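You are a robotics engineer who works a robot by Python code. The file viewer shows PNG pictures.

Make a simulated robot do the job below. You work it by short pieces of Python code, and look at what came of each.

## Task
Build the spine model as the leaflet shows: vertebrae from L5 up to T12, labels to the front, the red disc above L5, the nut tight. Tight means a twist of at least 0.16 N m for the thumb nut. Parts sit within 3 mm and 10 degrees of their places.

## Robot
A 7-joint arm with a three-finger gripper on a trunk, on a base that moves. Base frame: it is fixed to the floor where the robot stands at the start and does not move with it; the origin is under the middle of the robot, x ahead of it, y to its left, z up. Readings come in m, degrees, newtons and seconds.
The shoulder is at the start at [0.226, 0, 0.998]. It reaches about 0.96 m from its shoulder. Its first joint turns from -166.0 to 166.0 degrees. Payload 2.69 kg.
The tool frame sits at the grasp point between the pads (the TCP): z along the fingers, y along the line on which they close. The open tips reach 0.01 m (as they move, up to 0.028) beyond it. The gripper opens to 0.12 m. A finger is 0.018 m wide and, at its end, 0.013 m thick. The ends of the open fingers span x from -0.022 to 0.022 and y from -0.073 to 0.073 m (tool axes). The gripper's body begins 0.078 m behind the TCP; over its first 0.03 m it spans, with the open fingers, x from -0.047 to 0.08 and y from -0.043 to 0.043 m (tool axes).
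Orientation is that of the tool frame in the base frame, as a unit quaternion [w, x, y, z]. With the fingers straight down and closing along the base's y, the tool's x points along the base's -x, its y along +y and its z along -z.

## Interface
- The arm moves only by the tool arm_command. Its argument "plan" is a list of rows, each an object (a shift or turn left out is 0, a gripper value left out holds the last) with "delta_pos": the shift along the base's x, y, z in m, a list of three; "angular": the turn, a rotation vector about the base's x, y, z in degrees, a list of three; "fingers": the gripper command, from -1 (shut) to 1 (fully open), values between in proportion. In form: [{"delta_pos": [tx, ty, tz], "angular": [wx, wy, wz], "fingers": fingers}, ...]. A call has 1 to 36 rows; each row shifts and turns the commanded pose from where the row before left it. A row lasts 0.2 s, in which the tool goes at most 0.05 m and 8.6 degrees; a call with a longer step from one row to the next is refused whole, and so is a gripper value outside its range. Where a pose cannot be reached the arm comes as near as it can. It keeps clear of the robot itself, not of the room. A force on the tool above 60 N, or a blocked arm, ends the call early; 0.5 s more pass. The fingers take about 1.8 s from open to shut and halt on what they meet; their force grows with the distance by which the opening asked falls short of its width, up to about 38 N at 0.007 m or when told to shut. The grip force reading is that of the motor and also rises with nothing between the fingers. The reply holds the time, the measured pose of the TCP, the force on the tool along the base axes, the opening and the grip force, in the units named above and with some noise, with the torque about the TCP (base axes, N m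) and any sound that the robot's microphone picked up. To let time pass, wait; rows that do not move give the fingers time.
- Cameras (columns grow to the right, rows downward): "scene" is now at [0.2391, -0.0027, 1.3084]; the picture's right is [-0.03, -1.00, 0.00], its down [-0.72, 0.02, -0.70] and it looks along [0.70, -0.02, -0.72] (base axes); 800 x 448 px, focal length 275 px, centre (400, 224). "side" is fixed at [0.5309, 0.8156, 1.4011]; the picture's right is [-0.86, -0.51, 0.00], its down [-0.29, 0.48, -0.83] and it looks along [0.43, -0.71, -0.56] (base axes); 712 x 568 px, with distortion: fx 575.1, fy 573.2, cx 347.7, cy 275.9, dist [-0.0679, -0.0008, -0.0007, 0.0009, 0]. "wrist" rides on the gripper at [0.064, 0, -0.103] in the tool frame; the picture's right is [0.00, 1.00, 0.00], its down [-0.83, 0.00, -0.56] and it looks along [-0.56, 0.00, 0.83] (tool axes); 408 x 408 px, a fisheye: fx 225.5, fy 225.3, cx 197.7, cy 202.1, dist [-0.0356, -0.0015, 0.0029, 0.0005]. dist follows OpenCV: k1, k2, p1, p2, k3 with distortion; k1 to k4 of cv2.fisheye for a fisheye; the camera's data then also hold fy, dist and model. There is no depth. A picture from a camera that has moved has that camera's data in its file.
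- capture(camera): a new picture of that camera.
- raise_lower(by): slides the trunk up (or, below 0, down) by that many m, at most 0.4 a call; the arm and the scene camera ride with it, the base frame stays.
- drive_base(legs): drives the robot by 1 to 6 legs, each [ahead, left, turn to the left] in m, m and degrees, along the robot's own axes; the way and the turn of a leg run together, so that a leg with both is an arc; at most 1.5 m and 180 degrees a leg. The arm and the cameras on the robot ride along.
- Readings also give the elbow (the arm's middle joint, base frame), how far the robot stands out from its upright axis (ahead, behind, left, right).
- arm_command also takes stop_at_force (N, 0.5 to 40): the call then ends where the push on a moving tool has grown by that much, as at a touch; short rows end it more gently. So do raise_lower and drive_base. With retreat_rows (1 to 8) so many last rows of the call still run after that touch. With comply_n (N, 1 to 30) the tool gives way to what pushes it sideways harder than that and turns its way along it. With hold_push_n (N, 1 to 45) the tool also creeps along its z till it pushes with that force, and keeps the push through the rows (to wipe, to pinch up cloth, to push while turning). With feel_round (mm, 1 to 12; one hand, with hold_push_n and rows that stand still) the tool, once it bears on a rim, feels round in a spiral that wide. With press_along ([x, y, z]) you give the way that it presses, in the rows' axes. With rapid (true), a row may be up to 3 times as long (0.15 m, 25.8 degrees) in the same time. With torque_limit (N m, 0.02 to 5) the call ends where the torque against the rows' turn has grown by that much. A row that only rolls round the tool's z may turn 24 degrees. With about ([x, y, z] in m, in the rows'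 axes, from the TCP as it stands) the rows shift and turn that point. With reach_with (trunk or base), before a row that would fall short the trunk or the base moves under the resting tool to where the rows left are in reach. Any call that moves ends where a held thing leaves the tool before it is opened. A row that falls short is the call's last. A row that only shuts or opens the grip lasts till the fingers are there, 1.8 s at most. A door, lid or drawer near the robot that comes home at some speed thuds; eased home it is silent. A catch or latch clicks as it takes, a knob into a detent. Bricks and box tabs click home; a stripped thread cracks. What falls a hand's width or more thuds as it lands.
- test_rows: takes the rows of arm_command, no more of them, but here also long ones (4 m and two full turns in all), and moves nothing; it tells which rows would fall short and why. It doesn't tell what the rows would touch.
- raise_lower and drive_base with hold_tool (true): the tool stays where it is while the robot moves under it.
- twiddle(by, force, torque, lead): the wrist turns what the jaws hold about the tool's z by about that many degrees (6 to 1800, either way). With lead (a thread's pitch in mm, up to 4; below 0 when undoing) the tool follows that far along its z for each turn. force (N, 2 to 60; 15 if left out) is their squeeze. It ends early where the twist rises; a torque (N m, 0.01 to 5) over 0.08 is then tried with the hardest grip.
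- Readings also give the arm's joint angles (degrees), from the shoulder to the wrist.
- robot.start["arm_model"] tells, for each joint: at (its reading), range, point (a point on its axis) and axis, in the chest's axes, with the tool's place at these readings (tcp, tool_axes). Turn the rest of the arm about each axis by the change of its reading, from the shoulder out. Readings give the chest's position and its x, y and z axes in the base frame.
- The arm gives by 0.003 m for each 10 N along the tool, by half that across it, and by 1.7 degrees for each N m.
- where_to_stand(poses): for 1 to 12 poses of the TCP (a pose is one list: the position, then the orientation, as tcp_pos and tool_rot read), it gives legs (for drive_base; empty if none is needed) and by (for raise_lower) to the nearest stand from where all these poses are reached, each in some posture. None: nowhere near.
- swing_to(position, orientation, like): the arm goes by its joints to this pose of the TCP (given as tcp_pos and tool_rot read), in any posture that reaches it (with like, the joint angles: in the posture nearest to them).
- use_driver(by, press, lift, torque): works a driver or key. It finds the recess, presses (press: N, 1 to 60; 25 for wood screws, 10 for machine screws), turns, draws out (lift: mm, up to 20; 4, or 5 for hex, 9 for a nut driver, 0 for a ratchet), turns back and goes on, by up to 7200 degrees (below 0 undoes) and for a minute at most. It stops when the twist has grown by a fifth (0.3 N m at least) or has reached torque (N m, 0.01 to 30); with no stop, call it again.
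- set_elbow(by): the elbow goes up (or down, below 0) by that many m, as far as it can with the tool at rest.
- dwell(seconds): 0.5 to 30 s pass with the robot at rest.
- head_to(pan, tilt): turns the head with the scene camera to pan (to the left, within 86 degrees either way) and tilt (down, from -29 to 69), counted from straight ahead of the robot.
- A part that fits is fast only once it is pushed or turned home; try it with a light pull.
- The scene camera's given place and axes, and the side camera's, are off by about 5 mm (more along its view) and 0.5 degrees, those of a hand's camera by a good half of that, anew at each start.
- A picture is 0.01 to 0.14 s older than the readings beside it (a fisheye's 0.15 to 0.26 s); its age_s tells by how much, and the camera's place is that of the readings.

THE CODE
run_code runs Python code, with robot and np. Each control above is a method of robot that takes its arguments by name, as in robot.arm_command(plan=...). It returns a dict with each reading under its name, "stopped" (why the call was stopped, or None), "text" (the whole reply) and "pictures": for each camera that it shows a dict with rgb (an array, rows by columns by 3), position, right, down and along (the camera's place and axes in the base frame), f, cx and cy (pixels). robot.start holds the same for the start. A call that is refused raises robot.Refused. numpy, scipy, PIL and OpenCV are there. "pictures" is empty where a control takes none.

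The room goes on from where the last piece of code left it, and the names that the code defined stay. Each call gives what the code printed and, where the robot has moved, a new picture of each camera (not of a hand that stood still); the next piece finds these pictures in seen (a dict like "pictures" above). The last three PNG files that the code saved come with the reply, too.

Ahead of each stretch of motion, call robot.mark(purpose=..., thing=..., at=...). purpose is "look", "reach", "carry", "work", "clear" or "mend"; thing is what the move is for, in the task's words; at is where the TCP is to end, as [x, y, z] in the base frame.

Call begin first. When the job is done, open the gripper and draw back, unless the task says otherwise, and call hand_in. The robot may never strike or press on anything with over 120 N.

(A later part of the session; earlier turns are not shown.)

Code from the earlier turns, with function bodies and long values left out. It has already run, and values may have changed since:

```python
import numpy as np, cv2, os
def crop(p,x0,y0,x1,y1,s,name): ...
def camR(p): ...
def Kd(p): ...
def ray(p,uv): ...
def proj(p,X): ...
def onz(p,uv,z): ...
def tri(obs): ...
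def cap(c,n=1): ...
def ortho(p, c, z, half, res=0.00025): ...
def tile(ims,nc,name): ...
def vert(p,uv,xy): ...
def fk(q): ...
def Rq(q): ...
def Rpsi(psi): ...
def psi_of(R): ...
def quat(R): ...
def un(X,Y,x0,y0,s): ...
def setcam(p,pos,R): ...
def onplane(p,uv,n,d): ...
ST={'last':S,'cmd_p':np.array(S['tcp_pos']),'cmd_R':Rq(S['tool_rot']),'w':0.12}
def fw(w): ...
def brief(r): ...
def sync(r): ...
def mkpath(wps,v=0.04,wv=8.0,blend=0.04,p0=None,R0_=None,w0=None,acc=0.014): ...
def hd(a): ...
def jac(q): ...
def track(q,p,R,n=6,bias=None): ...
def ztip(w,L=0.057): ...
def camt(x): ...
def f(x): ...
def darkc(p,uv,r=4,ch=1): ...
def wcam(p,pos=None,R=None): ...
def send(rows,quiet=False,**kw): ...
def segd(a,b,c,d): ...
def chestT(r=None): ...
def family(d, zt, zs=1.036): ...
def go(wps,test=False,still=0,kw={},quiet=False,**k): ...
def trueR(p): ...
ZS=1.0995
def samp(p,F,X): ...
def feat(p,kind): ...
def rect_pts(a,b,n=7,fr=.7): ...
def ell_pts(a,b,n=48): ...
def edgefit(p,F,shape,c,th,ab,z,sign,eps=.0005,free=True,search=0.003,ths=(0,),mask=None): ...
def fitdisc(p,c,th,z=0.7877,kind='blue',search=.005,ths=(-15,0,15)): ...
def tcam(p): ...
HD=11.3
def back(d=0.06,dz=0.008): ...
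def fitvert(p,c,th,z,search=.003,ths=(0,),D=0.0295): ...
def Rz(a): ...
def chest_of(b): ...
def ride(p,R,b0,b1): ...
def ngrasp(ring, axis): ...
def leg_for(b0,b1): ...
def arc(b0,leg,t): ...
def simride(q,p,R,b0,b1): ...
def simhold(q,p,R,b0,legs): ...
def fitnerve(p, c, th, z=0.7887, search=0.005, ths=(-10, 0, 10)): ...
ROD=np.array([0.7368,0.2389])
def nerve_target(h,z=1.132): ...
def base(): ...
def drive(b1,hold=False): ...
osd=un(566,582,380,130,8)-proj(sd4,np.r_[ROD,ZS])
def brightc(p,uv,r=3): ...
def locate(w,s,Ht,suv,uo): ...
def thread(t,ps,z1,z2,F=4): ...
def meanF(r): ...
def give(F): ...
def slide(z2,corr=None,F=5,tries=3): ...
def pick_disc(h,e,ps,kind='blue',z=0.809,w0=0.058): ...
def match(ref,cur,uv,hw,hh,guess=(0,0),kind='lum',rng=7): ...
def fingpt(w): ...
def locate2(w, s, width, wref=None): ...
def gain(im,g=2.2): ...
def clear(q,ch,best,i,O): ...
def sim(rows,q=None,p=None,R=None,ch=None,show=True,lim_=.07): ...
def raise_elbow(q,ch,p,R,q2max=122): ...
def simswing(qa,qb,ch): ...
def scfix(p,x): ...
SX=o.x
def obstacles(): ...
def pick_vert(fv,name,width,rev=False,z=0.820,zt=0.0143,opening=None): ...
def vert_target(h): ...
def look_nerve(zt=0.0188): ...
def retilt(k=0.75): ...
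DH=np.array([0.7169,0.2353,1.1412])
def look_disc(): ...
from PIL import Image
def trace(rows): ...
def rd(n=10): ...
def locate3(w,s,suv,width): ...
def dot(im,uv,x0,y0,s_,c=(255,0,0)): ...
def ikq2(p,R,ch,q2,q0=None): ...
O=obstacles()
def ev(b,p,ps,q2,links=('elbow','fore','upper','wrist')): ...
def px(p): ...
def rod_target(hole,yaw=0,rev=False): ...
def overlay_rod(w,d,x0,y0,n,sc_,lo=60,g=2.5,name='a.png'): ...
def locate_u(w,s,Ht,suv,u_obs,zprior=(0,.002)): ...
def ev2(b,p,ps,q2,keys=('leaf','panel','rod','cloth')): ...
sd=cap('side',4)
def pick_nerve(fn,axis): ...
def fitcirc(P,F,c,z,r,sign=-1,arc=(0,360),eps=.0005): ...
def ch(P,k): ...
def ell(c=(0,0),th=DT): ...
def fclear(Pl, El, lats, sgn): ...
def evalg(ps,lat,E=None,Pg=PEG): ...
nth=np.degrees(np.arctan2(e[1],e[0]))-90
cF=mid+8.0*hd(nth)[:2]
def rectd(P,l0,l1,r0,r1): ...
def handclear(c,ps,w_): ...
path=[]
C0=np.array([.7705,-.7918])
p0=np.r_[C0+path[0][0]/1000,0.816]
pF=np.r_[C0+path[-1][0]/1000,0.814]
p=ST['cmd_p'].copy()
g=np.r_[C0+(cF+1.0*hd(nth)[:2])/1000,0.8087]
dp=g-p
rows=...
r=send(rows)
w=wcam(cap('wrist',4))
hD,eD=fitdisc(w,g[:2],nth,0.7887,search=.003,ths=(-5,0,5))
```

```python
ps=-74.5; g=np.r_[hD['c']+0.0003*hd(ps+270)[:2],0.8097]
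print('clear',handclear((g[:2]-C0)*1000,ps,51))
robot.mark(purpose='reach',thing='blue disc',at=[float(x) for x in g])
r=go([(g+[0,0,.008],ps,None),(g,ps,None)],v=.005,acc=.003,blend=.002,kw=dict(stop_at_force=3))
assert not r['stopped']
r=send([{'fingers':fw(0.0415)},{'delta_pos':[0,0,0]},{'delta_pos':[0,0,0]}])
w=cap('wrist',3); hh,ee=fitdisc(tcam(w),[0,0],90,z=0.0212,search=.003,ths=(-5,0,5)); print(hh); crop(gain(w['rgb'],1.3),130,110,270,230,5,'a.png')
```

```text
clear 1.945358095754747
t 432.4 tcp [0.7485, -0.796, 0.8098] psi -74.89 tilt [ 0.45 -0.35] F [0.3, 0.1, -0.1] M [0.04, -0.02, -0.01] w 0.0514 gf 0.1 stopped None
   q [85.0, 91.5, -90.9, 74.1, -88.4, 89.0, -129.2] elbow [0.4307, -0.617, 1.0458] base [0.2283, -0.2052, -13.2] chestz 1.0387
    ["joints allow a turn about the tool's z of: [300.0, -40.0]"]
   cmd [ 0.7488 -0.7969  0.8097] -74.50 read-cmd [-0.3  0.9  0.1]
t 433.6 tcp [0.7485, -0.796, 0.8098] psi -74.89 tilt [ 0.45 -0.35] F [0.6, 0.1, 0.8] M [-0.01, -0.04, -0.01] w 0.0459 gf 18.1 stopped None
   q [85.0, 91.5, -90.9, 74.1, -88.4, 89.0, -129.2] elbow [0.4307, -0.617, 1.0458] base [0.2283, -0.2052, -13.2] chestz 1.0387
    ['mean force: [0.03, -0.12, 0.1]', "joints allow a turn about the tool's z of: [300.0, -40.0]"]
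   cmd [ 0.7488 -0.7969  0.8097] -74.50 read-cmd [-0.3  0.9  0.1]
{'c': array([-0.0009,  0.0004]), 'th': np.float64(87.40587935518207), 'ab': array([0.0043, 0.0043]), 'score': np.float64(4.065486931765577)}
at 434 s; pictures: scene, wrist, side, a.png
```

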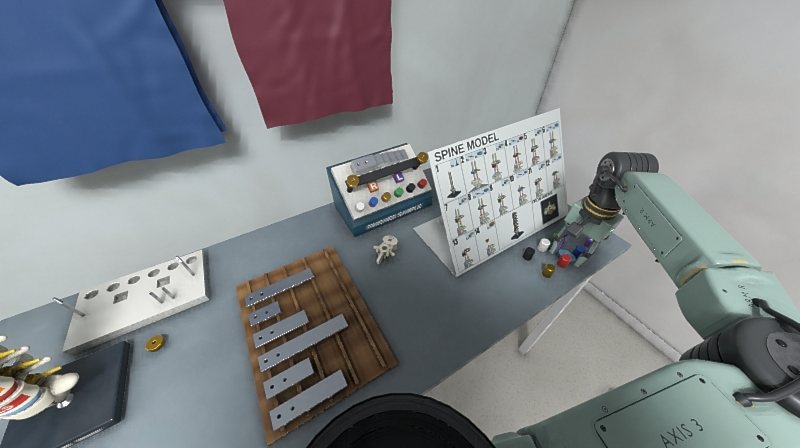

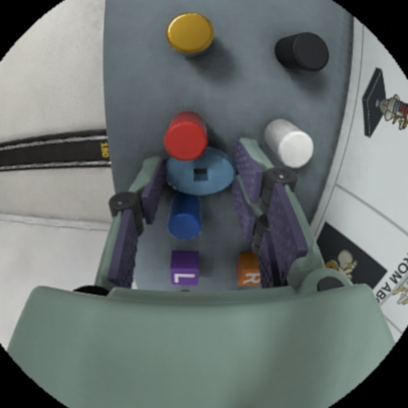

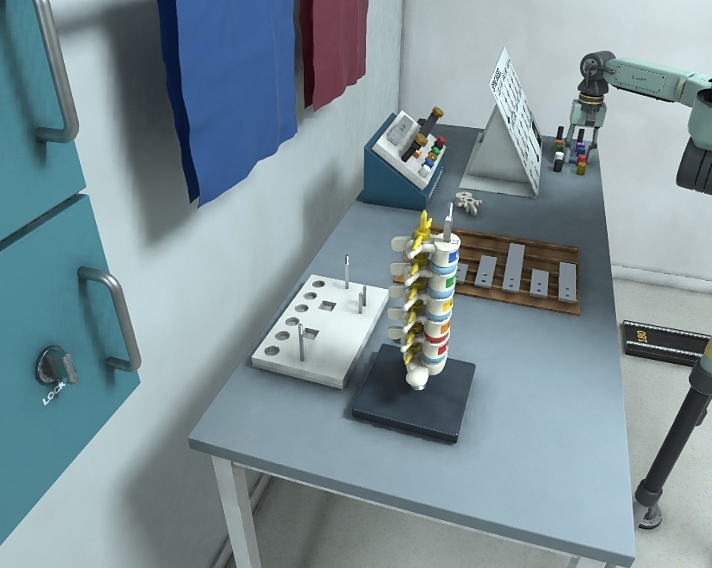

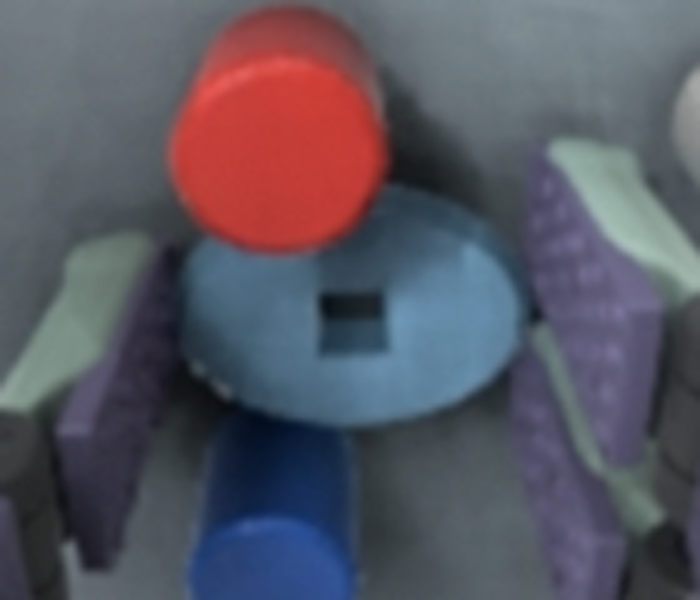

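```python
hc=hh['c'].copy(); p=ST['cmd_p'].copy(); t,ps=rod_target(hc,0)
wps=[(p+0.003*hd(nth)+[0,0,.085],None,None),([0.745,-0.52,0.96],-50,None),([0.83,-0.2,1.03],-15,None),([0.78,0.13,1.138],HD,None),(DH,HD,None)]
rows=mkpath(wps,blend=.04,v=.044,acc=.011); print(len(rows)); sim(rows)
robot.mark(purpose='carry',thing='blue disc',at=[float(t[0]),float(t[1]),1.08])
r=go(wps,blend=.04,v=.044,acc=.011,still=2)
w,s,d=look_disc(); print(fitdisc(tcam(w),hc,90,z=0.0212,search=.001,ths=(0,))[0])
crop(cap('scene',3),500,200,630,290,8,'c.png')
```

```text
30
sim: q [-37. 124. -85.  62. -61. 109. -98.] elbow [ 0.7039 -0.1001  1.2419] lim 0 {'fing-rod': (-0.008, 28), 'fing-leaf': (0.056, 0)}
t 440.1 tcp [0.716, 0.2349, 1.141] psi 10.78 tilt [0.43 0.27] F [0.1, 1.1, 0.2] M [0.03, 0.01, -0.02] w 0.0459 gf 18.0 stopped None
   q [-37.5, 121.7, -80.9, 62.7, -64.7, 110.9, -96.3] elbow [0.7106, -0.0979, 1.2317] base [0.2283, -0.2052, -13.2] chestz 1.0386
    ['mean force: [0.26, 0.37, -0.39]', "joints allow a turn about the tool's z of: [270.0, -70.0]"]
   cmd [0.7169 0.2353 1.1412] 11.30 read-cmd [-0.9 -0.4 -0.2]
wrist [ 0.5872 -0.7213] 1.0 side [ 0.1022 -0.2385] 0.94 offset mm [ 0.3534 -0.417   0.3044] res [-0.0443  0.277  -0.2417 -0.2374]
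{'c': array([-0.001 ,  0.0007]), 'th': np.float64(92.37740986056963), 'ab': array([0.0044, 0.0043]), 'score': np.float64(4.927151666819571)}
at 440 s; pictures: scene, wrist, side, a.png, b.png, c.png
```

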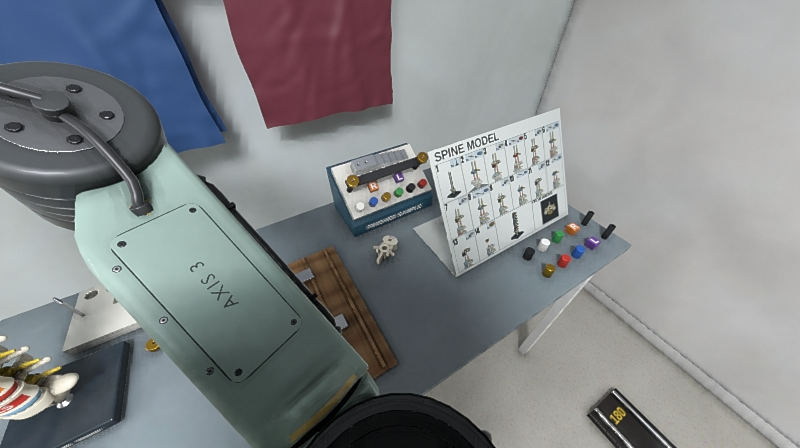

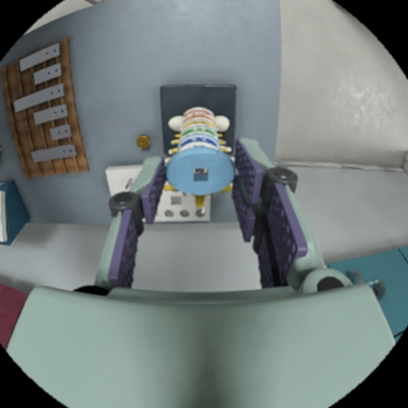

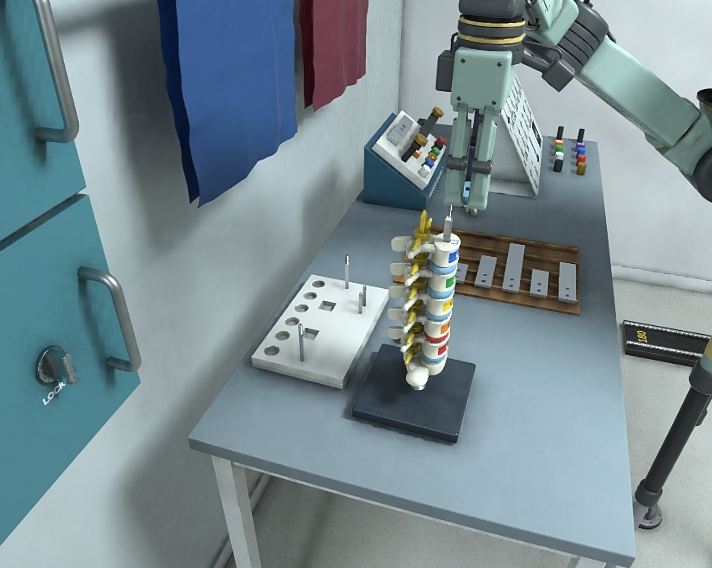

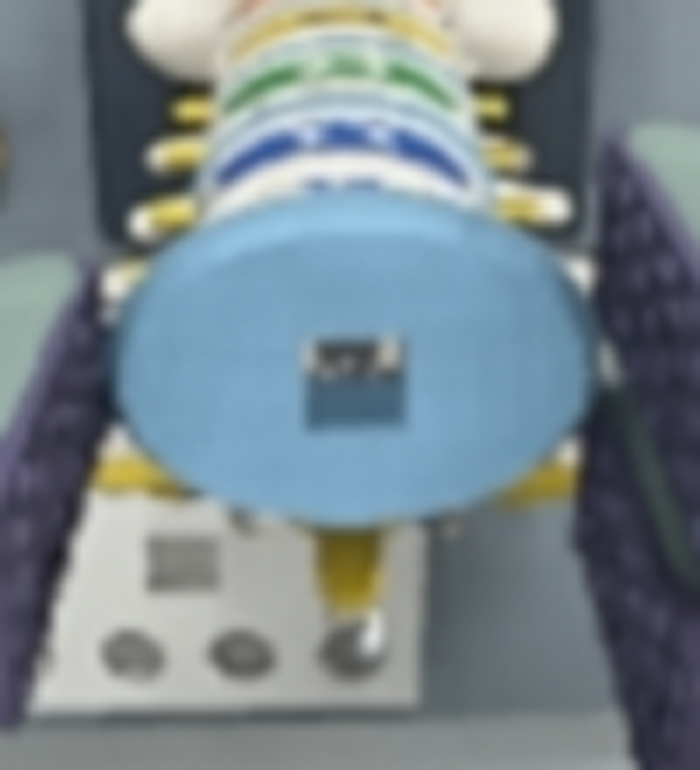

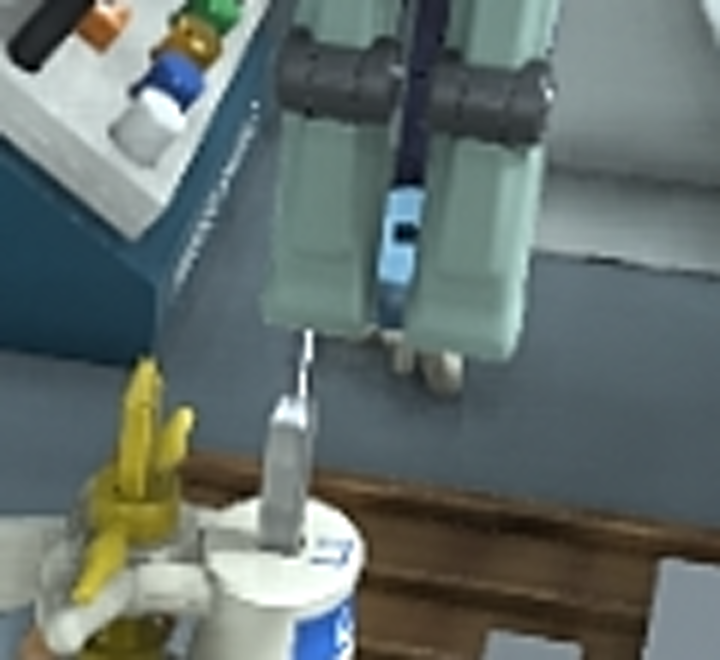

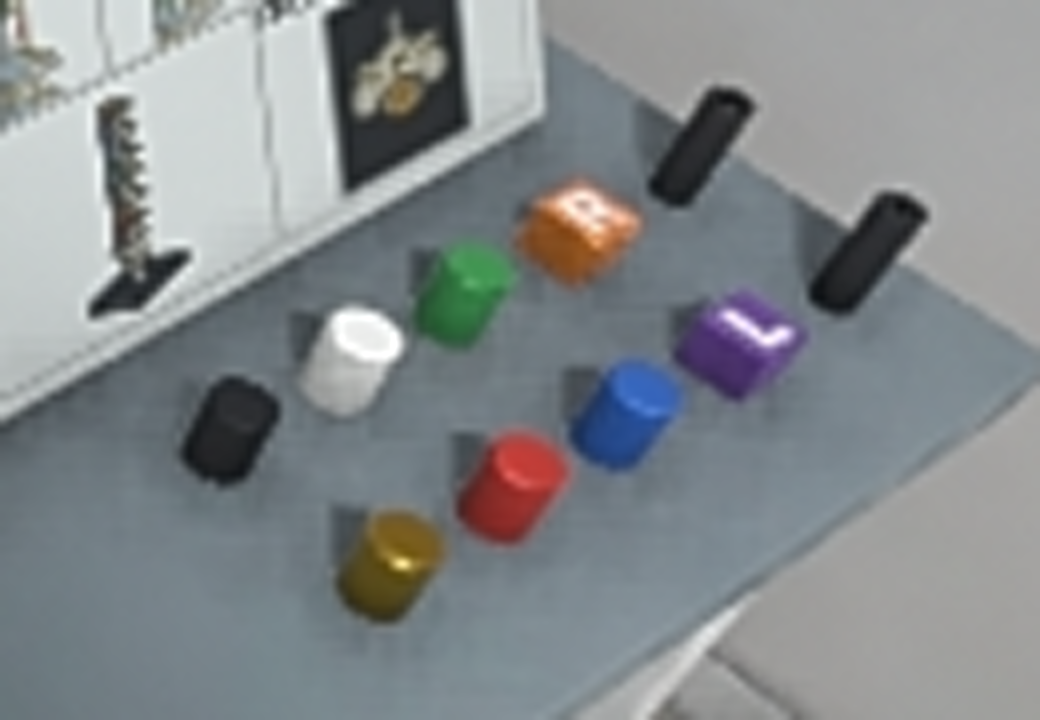

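```python
ST['cmd_p']=ST['cmd_p']+d*[.5,1,1]; t,ps=rod_target(np.array([-.0005,.0004]),0.3)
robot.mark(purpose='carry',thing='blue disc',at=[float(t[0]),float(t[1]),1.078])
r=thread(t,ps,ZS+0.0297+.007,1.0775,F=4.5)
crop(cap('side',2),380,150,500,290,6,'a.png')
sc=cap('scene',6); S=scfix(sc,SX)
try: fT=fitvert(S,[0.93,-0.385],140,0.803,search=.008,ths=(-10,0,10),D=.03); print(fT)
except Exception as e: print(e)
Image.fromarray(ortho(S,[0.92,-0.375],0.803,.06,res=.00015)).save('b.png')
```

```text
t 444.1 tcp [0.7361, 0.2391, 1.0795] psi 11.25 tilt [0.43 0.27] F [0.1, -0.7, 0.8] M [0.03, 0.0, 0.0] w 0.0459 gf 17.5 stopped stopped in row 17: the force on the tool changed by as much as was asked; the commanded pose now lies on the row's line, as far along as the tool got
   q [-34.3, 116.7, -82.5, 69.0, -67.3, 105.4, -96.2] elbow [0.7321, -0.1056, 1.2037] base [0.2283, -0.2052, -13.2] chestz 1.0386
    ["joints allow a turn about the tool's z of: [270.0, -70.0]", "stopped in row 17: the force on the tool changed by as much as was asked; the commanded pose now lies on the row's line, as far along as the tool got"]
   cmd [0.7364 0.2384 1.08  ] 11.60 read-cmd [-0.3  0.7 -0.5]
{'c': array([ 0.93 , -0.385]), 'o': array([ 0.908 , -0.3641]), 'th': np.float64(136.32640134343336), 'ths': np.float64(136.31385409582435), 'D': np.float64(0.03034423741676145), 'ab': array([0.0039, 0.0044]), 'r': array([0.0067, 0.0063]), 'sc': (np.float64(3.3035965284735203), np.float64(3.8924853300652438))}
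at 444 s; pictures: scene, wrist, side, a.png, b.png
```

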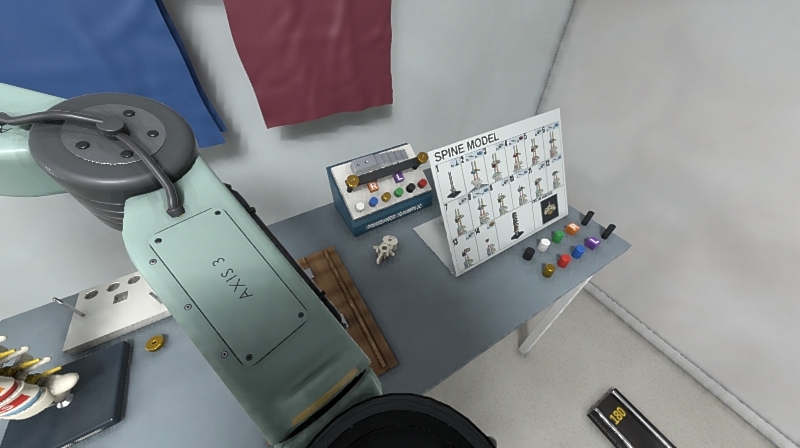

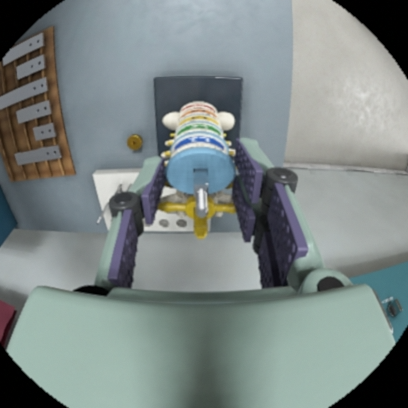

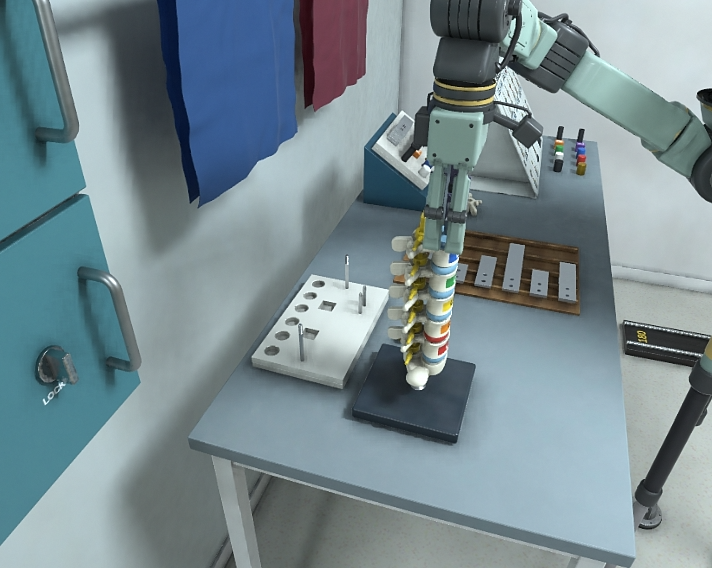

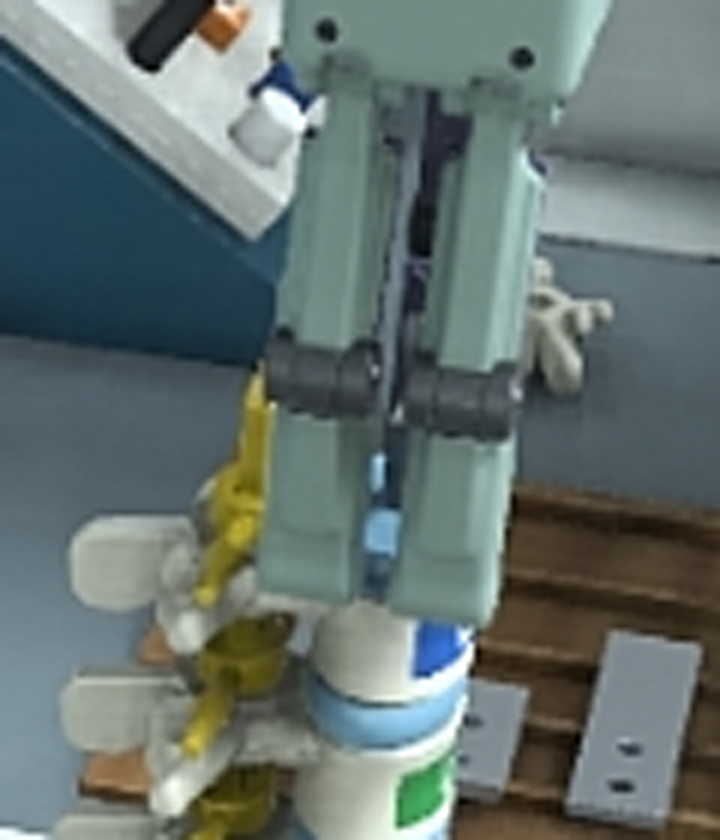

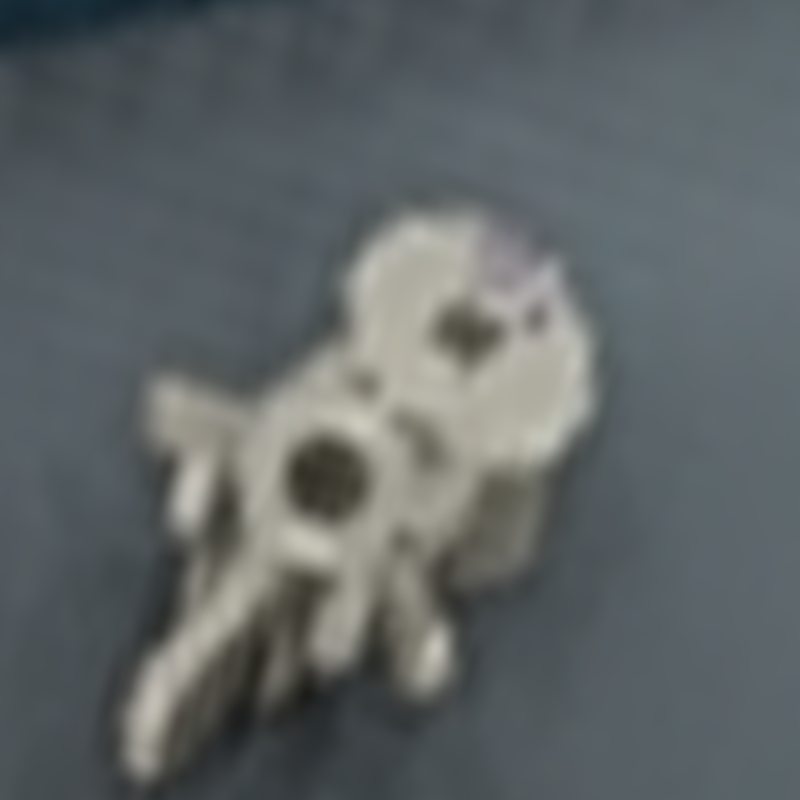

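```python
Ssc=S
im=cv2.resize(sc['rgb'][110:290,320:500],None,fx=5,fy=5,interpolation=cv2.INTER_CUBIC)
for X in([.927,-.473,1.053],[.783,-.512,.78],[1.022,-.325,.949],[1.067,-.527,.949]): cv2.circle(im,tuple(int(v) for v in (proj(S,X)-[320,110]+.5)*5),4,(255,0,0),-1)
Image.fromarray(im).save('a.png')
im=cv2.resize(sd['rgb'][40:220,360:560],None,fx=5,fy=5,interpolation=cv2.INTER_CUBIC)
Image.fromarray(im).save('b.png')
for q2 in(88,95,105,115,122):
    for z in(.82,.88):
        ch_=chestT(); q,ok=ikq2(np.array([.93,-.385,z]),Rpsi(-43.7),ch_,q2); best={}; pts=clear(q,ch_,best,0,{k:O[k] for k in('leaf','panel')})[2]
        print(q2,z,np.round(q),np.round(pts[3],3),{k[0]+'-'+k[1]:v[0] for k,v in best.items() if v[0]<.07})
```

```text
88 0.82 [  54.   88.  -86.  104.  -91.   94. -100.] [ 0.621 -0.572  1.029] {'fore-leaf': 0.024, 'wrist-leaf': 0.039, 'wrist-panel': 0.037, 'palm-leaf': 0.064, 'palm-panel': 0.035, 'fing-panel': 0.018}
88 0.88 [ 52.  88. -77. 103. -89. 103. -99.] [ 0.629 -0.568  1.034] {'fore-leaf': 0.041, 'wrist-leaf': 0.039, 'wrist-panel': 0.054, 'palm-leaf': 0.046, 'palm-panel': 0.037, 'fing-leaf': 0.065, 'fing-panel': 0.033}
95 0.82 [  54.   95.  -91.  104.  -85.   87. -100.] [ 0.62  -0.571  1.069] {'fore-leaf': 0.026, 'wrist-leaf': 0.039, 'wrist-panel': 0.037, 'palm-leaf': 0.064, 'palm-panel': 0.035, 'fing-panel': 0.018}
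95 0.88 [  54.   95.  -83.  103.  -84.   96. -100.] [ 0.622 -0.57   1.074] {'fore-leaf': 0.046, 'wrist-leaf': 0.039, 'wrist-panel': 0.054, 'palm-leaf': 0.046, 'palm-panel': 0.037, 'fing-leaf': 0.065, 'fing-panel': 0.033}
105 0.82 [  53.  105. -100.  104.  -77.   77. -101.] [ 0.621 -0.56   1.126] {'fore-leaf': 0.029, 'wrist-leaf': 0.039, 'wrist-panel': 0.037, 'palm-leaf': 0.064, 'palm-panel': 0.035, 'fing-panel': 0.018}
105 0.88 [  54.  105.  -91.  103.  -75.   86. -102.] [ 0.615 -0.562  1.131] {'fore-leaf': 0.054, 'wrist-leaf': 0.039, 'wrist-panel': 0.054, 'palm-leaf': 0.046, 'palm-panel': 0.037, 'fing-leaf': 0.065, 'fing-panel': 0.033}
115 0.82 [  50.  115. -109.  104.  -68.   68. -104.] [ 0.626 -0.536  1.181] {'fore-leaf': 0.033, 'wrist-leaf': 0.039, 'wrist-panel': 0.037, 'palm-leaf': 0.064, 'palm-panel': 0.035, 'fing-panel': 0.018}
115 0.88 [  53.  115.  -99.  103.  -67.   77. -105.] [ 0.612 -0.542  1.186] {'fore-leaf': 0.06, 'wrist-leaf': 0.039, 'wrist-panel': 0.054, 'palm-leaf': 0.046, 'palm-panel': 0.037, 'fing-leaf': 0.065, 'fing-panel': 0.033}
122 0.82 [  47.  122. -116.  104.  -61.   61. -108.] [ 0.631 -0.511  1.216] {'fore-leaf': 0.037, 'wrist-leaf': 0.039, 'wrist-panel': 0.037, 'palm-leaf': 0.064, 'palm-panel': 0.035, 'fing-panel': 0.018}
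122 0.88 [  51.  122. -106.  103.  -60.   70. -108.] [ 0.612 -0.52   1.221] {'fore-leaf': 0.063, 'wrist-leaf': 0.039, 'wrist-panel': 0.054, 'palm-leaf': 0.046, 'palm-panel': 0.037, 'fing-leaf': 0.065, 'fing-panel': 0.033}
at 444 s; pictures: a.png, b.png
```

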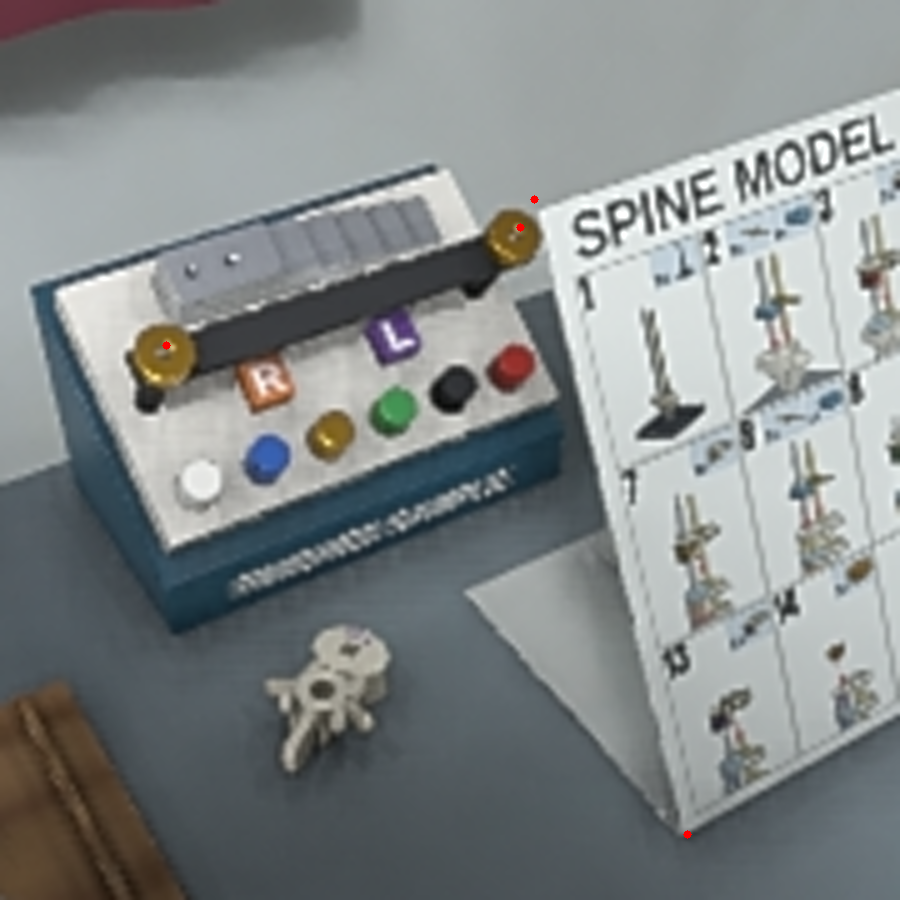

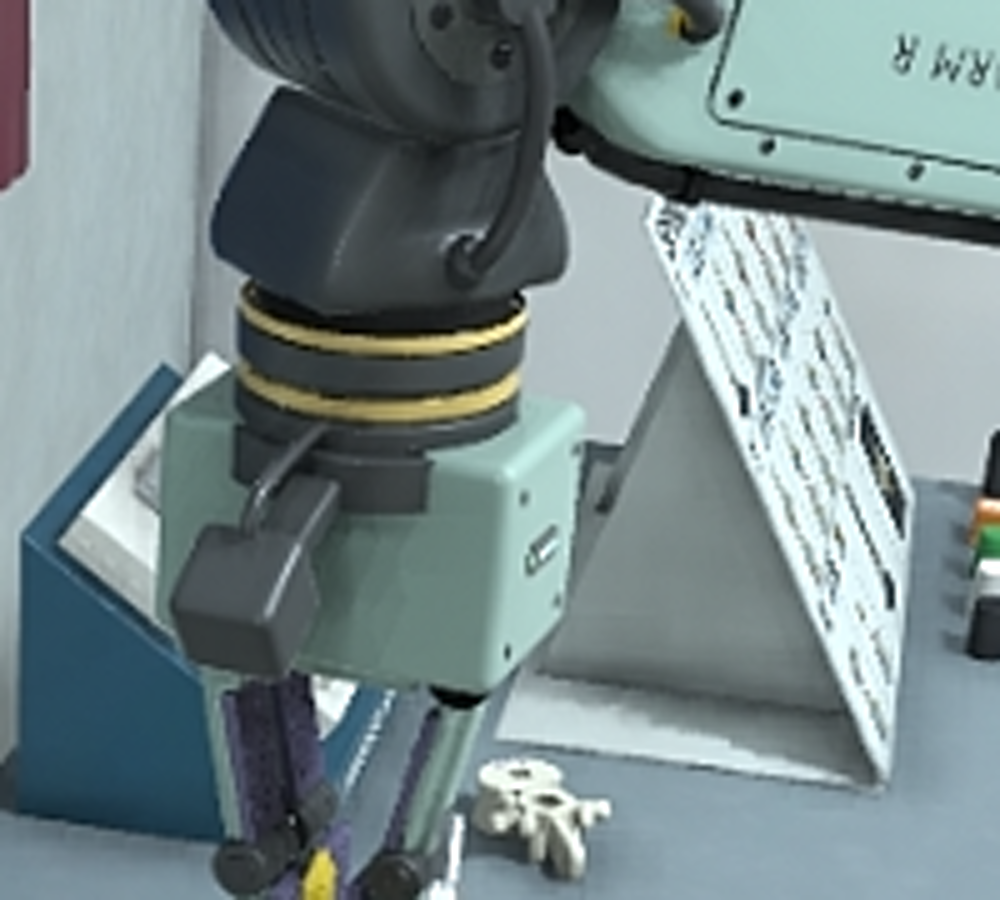

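```python
robot.mark(purpose='clear',thing='blue disc',at=[float(x) for x in back(.07,.012)])
r=send([{'fingers':fw(0.051)},{'fingers':fw(0.058)},{'delta_pos':[0,0,0]}])
wps=[(back(.07,.012),None,None),([0.71,0.11,1.085],None,None),([0.89,-0.30,0.96],-43.7,0.054),([0.928,-0.381,0.885],-43.7,0.054)]
rows=mkpath(wps,blend=.04,acc=.01); sim(rows)
robot.mark(purpose='reach',thing='vertebra T12',at=[0.93,-0.385,0.82])
r=go(wps,blend=.04,acc=.01,still=1)
w=wcam(cap('wrist',4)); fv=fitvert(w,[0.93,-0.385],136.3,0.803,search=.006,D=.03); print(fv)
best={}; clear(np.array(r['joint angles']),chestT(),best,0,O); print({k:v[0] for k,v in best.items() if v[0]<.07})
Image.fromarray(gain(ortho(w,fv['c']+0.015*hd(fv['th'])[:2],0.803,.06,res=.00015),1.3)).save('a.png'); sd=cap('side',3); crop(sd,380,170,480,310,6,'c.png'); crop(cap('scene',3),320,90,560,290,4,'b.png')
```

```text
t 446.0 tcp [0.7348, 0.2393, 1.0852] psi 11.25 tilt [0.43 0.27] F [-0.7, 0.5, 0.1] M [0.03, -0.03, 0.0] w 0.0575 gf 0.1 stopped None
   q [-34.6, 117.0, -82.4, 68.3, -67.2, 105.9, -96.4] elbow [0.7333, -0.1056, 1.2072] base [0.2283, -0.2052, -13.2] chestz 1.0387
    ['mean force: [-0.01, 0.14, 0.31]', "joints allow a turn about the tool's z of: [270.0, -70.0]"]
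   cmd [0.7364 0.2384 1.08  ] 11.60 read-cmd [-1.6  0.9  5.2]
sim: q [ 53.  93. -80. 103. -85.  99. -99.] elbow [ 0.6245 -0.5692  1.0628] lim 5 {'fore-leaf': (0.05, 21), 'wrist-rod': (0.059, 0), 'wrist-leaf': (0.043, 21), 'wrist-panel': (0.057, 21), 'palm-rod': (0.025, 0), 'palm-leaf': (0.049, 21), 'palm-panel': (0.04, 21), 'fing-rod': (-0.043, 0), 'fing-leaf': (0.066, 21), 'fing-panel': (0.036, 21)}
t 451.6 tcp [0.9272, -0.3816, 0.888] psi -44.31 tilt [ 0.57 -0.11] F [-0.2, -0.3, 0.6] M [-0.02, -0.02, -0.01] w 0.0536 gf 0.0 stopped None
   q [53.9, 96.0, -82.4, 103.8, -82.8, 95.6, -98.3] elbow [0.6206, -0.5691, 1.0784] base [0.2283, -0.2052, -13.2] chestz 1.0386
    ["joints allow a turn about the tool's z of: [280.0, -70.0]"]
   cmd [ 0.928 -0.381  0.885] -43.70 read-cmd [-0.8 -0.6  3. ]
{'c': array([ 0.9269, -0.3825]), 'o': array([ 0.9053, -0.3622]), 'th': np.float64(136.69206376804883), 'ths': np.float64(136.01736966802974), 'D': np.float64(0.02969279995979114), 'ab': array([0.0045, 0.0044]), 'r': array([0.0067, 0.0065]), 'sc': (np.float64(4.823928639895953), np.float64(5.226490466915656))}
{('fore', 'leaf'): 0.056, ('wrist', 'leaf'): 0.044, ('wrist', 'panel'): 0.06, ('palm', 'leaf'): 0.049, ('palm', 'panel'): 0.043, ('fing', 'leaf'): 0.066, ('fing', 'panel'): 0.039}
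at 452 s; pictures: scene, wrist, side, a.png, c.png, b.png
```

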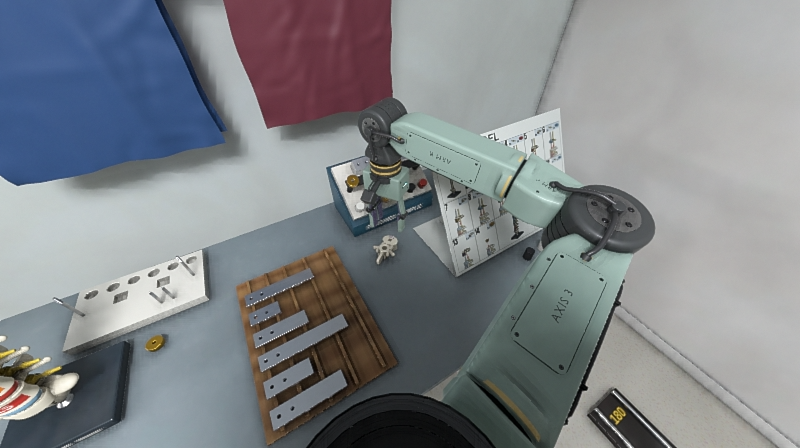

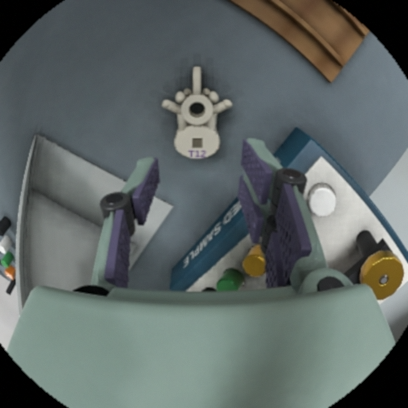

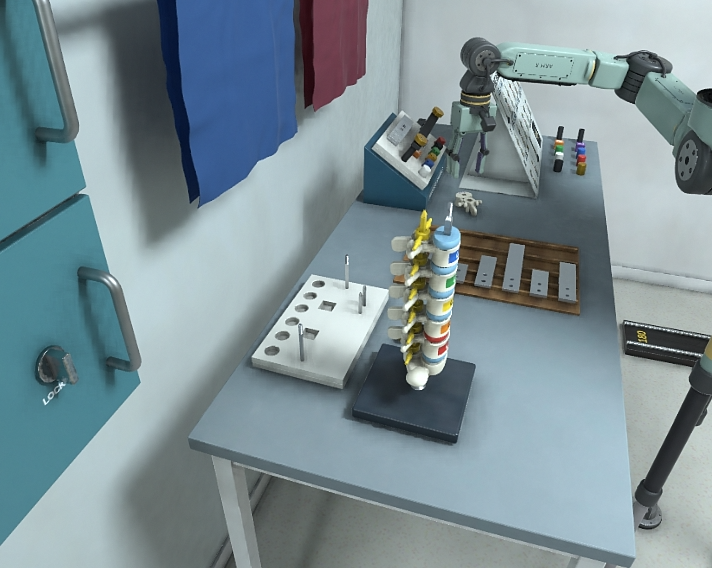

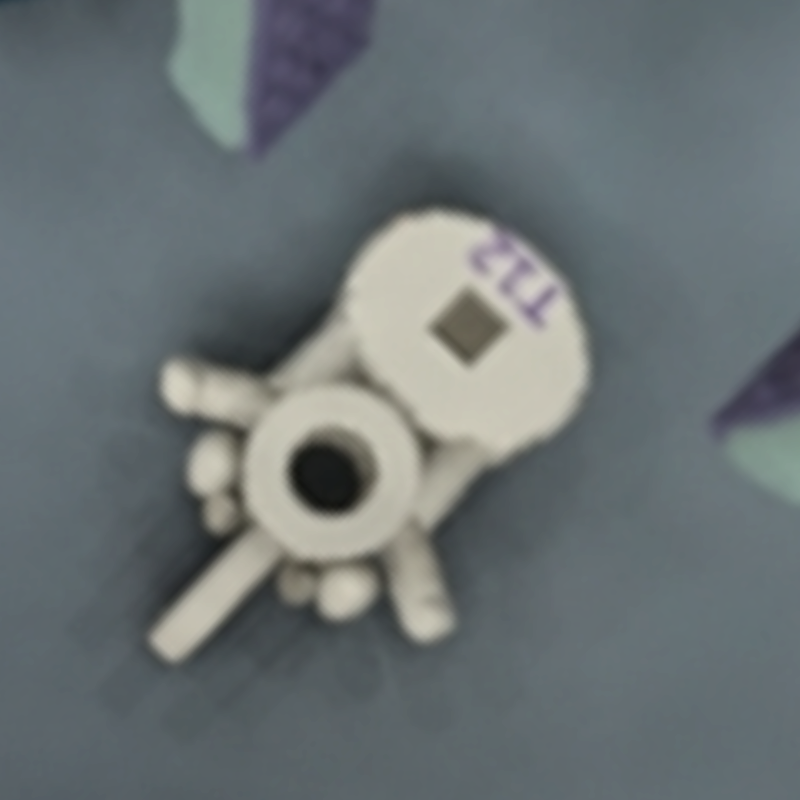

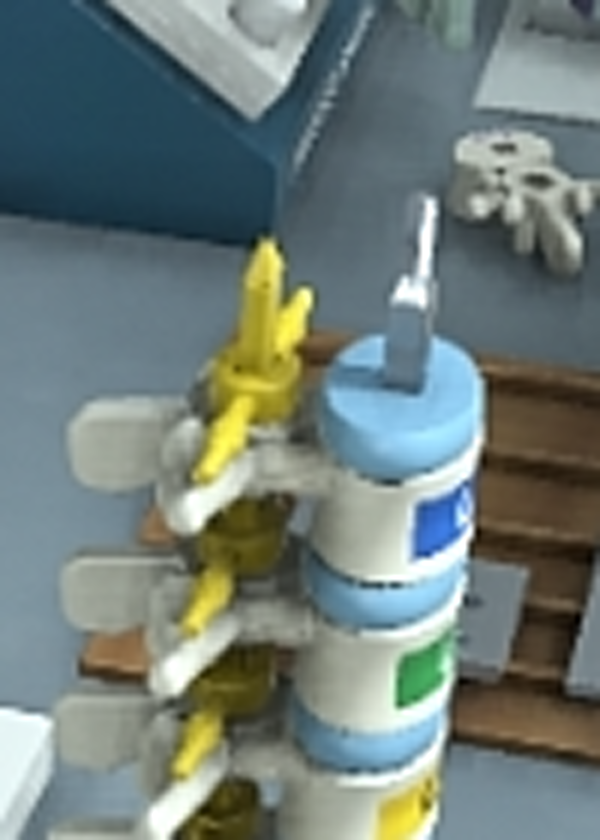

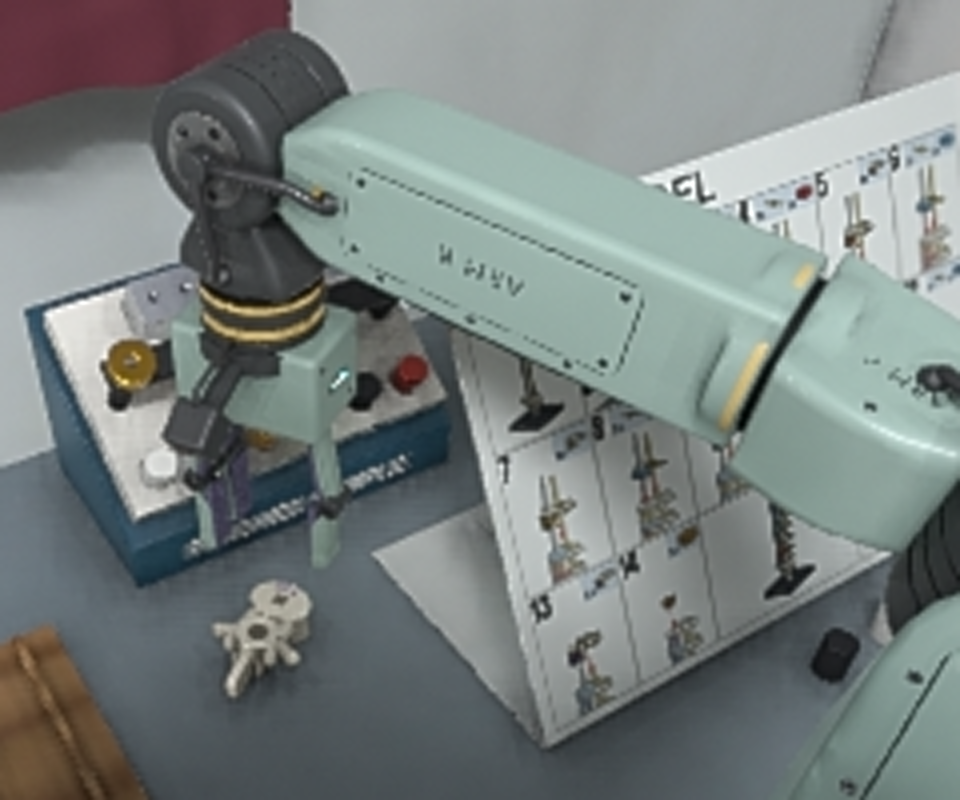

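```python
fv=fitvert(w,fv['c'],fv['th'],0.8012,search=.003,D=.03); print(fv)
ps=fv['th']-180; g=np.r_[fv['c'],0.818]
robot.mark(purpose='reach',thing='vertebra T12',at=[float(x) for x in g])
r=go([(g+[0,0,.045],ps,None),(g,ps,None)],v=0.005,blend=.005,acc=.005,kw=dict(stop_at_force=4))
assert not r['stopped']
r=send([{'fingers':fw(0.0355)},{'delta_pos':[0,0,0]},{'delta_pos':[0,0,0]}])
w=cap('wrist',4); h=fitvert(tcam(w),[0,0],0,0.017,D=.03); print(h); crop(gain(w['rgb'],1.2),110,50,290,250,5,'a.png')
```

```text
{'c': array([ 0.9273, -0.383 ]), 'o': array([ 0.9055, -0.3624]), 'th': np.float64(136.69205515662682), 'ths': np.float64(136.01899465334355), 'D': np.float64(0.02997733949081698), 'ab': array([0.0045, 0.0044]), 'r': array([0.0067, 0.0065]), 'sc': (np.float64(4.797984549567488), np.float64(5.19820798547293))}
t 454.8 tcp [0.9273, -0.3824, 0.821] psi -43.69 tilt [ 0.43 -0.17] F [0.9, 0.1, 0.5] M [-0.04, 0.0, 0.02] w 0.0536 gf 0.0 stopped None
   q [54.3, 91.4, -88.6, 105.1, -88.7, 90.7, -98.6] elbow [0.6172, -0.5719, 1.047] base [0.2283, -0.2052, -13.2] chestz 1.0386
    ["joints allow a turn about the tool's z of: [270.0, -70.0]"]
   cmd [ 0.9273 -0.383   0.818 ] -43.31 read-cmd [-0.   0.6  3. ]
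t 456.0 tcp [0.9272, -0.3823, 0.8211] psi -43.69 tilt [ 0.43 -0.17] F [0.4, -0.7, 0.4] M [-0.02, -0.05, -0.01] w 0.0403 gf 17.9 stopped None
   q [54.3, 91.4, -88.6, 105.1, -88.7, 90.7, -98.6] elbow [0.6172, -0.5719, 1.047] base [0.2283, -0.2052, -13.2] chestz 1.0387
    ['mean force: [-0.1, 0.0, 0.15]', "joints allow a turn about the tool's z of: [270.0, -70.0]"]
   cmd [ 0.9273 -0.383   0.818 ] -43.31 read-cmd [-0.1  0.7  3.1]
{'c': array([-0.001 ,  0.0004]), 'o': array([0.0292, 0.0002]), 'th': np.float64(-0.51266296534649), 'ths': np.float64(-0.8022019297218239), 'D': np.float64(0.03022635873932958), 'ab': array([0.0045, 0.0044]), 'r': array([0.0069, 0.0069]), 'sc': (np.float64(4.552142946086888), np.float64(6.006867745061752))}
at 456 s; pictures: scene, wrist, side, a.png
```

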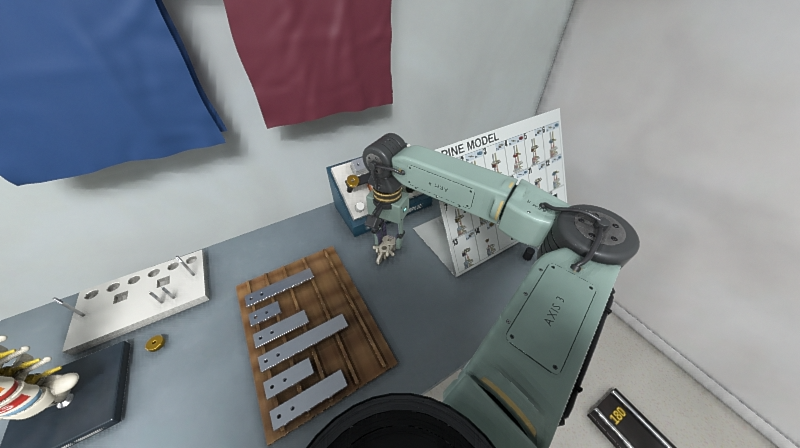

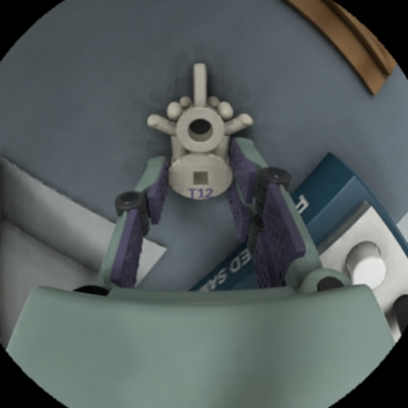

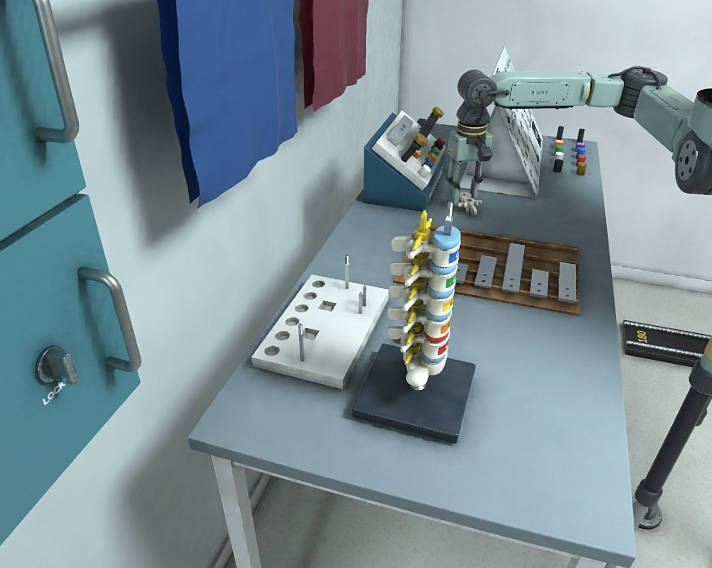

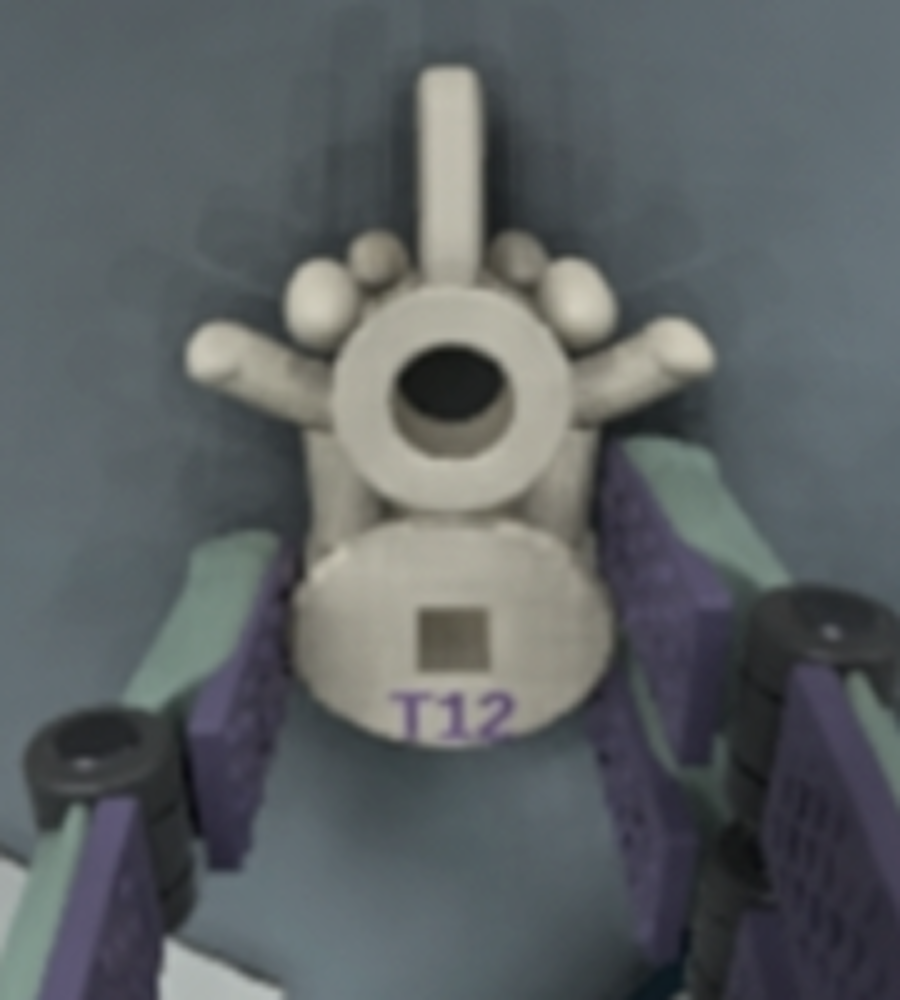

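```python
zt=0.016; h=fitvert(tcam(w),[0,0],0,zt,D=.03); print(h)
t,ps=vert_target(h); VH=t+0.055*hd(HD-90)-0.004*hd(HD); VH[2]=1.149; p=ST['cmd_p'].copy(); print(t,ps)
wps=[(p+[-.003,.005,.07],None,None),([0.87,-0.22,1.0],-80,None),([0.77,0.11,1.142],ps+10,None),(VH,ps,None)]
rows=mkpath(wps,blend=.04); sim(rows)
robot.mark(purpose='carry',thing='vertebra T12',at=[float(t[0]),float(t[1]),1.10])
r=go(wps,blend=.04,still=2)
w=wcam(cap('wrist',4)); s=cap('side',4)
h=fitvert(tcam(w),[0,0],0,zt,D=.03); print(h)
uv=proj(w,np.r_[ROD,ZS]); H=ST['cmd_p']+ST['cmd_R']@np.r_[h['o'],zt]; us=proj(s,H)+osd; print(uv,us)
overlay_rod(w,np.zeros(3),107,122,50,18,lo=40,g=1.6)
crop(s,410,136,490,196,12,'b.png')
```

```text
{'c': array([-0.0005,  0.0004]), 'o': array([0.0295, 0.0001]), 'th': np.float64(-0.510164741147629), 'ths': np.float64(-0.8055413586931469), 'D': np.float64(0.029980209939633826), 'ab': array([0.0045, 0.0044]), 'r': array([0.0068, 0.0069]), 'sc': (np.float64(4.571651046789846), np.float64(6.0295650570218635))}
[0.7372 0.2394 0.    ] -169.21016474114762
sim: q [-27. 124. -79.  69. -60. 110.  81.] elbow [ 0.7249 -0.1487  1.2454] lim 0 {'fore-leaf': (0.031, 0), 'wrist-leaf': (0.042, 0), 'wrist-panel': (0.04, 0), 'palm-leaf': (0.056, 1), 'palm-panel': (0.036, 0), 'fing-rod': (0.02, 20), 'fing-panel': (0.02, 0)}
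t 461.0 tcp [0.7457, 0.1869, 1.15] psi -169.56 tilt [-0.33 -0.15] F [-0.2, 0.5, -0.4] M [-0.04, 0.03, -0.02] w 0.0403 gf 17.8 stopped None
   q [-28.0, 123.3, -78.8, 68.1, -60.8, 110.8, 81.4] elbow [0.7285, -0.145, 1.2443] base [0.2283, -0.2052, -13.2] chestz 1.0387
    ['mean force: [0.05, -0.01, -0.47]', "joints allow a turn about the tool's z of: [90.0, -250.0]"]
   cmd [0.744  0.1847 1.149 ] -169.21 read-cmd [1.7 2.2 1. ]
{'c': array([-0.0005,  0.0005]), 'o': array([0.0294, 0.0002]), 'th': np.float64(-0.5616140904335344), 'ths': np.float64(-0.8384625548539784), 'D': np.float64(0.029837839196936538), 'ab': array([0.0044, 0.0043]), 'r': array([0.0069, 0.0069]), 'sc': (np.float64(8.937392715356827), np.float64(8.035005772364576))}
[127.3962 154.1433] [440.6694 155.3914]
at 461 s; pictures: scene, wrist, side, a.png, b.png
```

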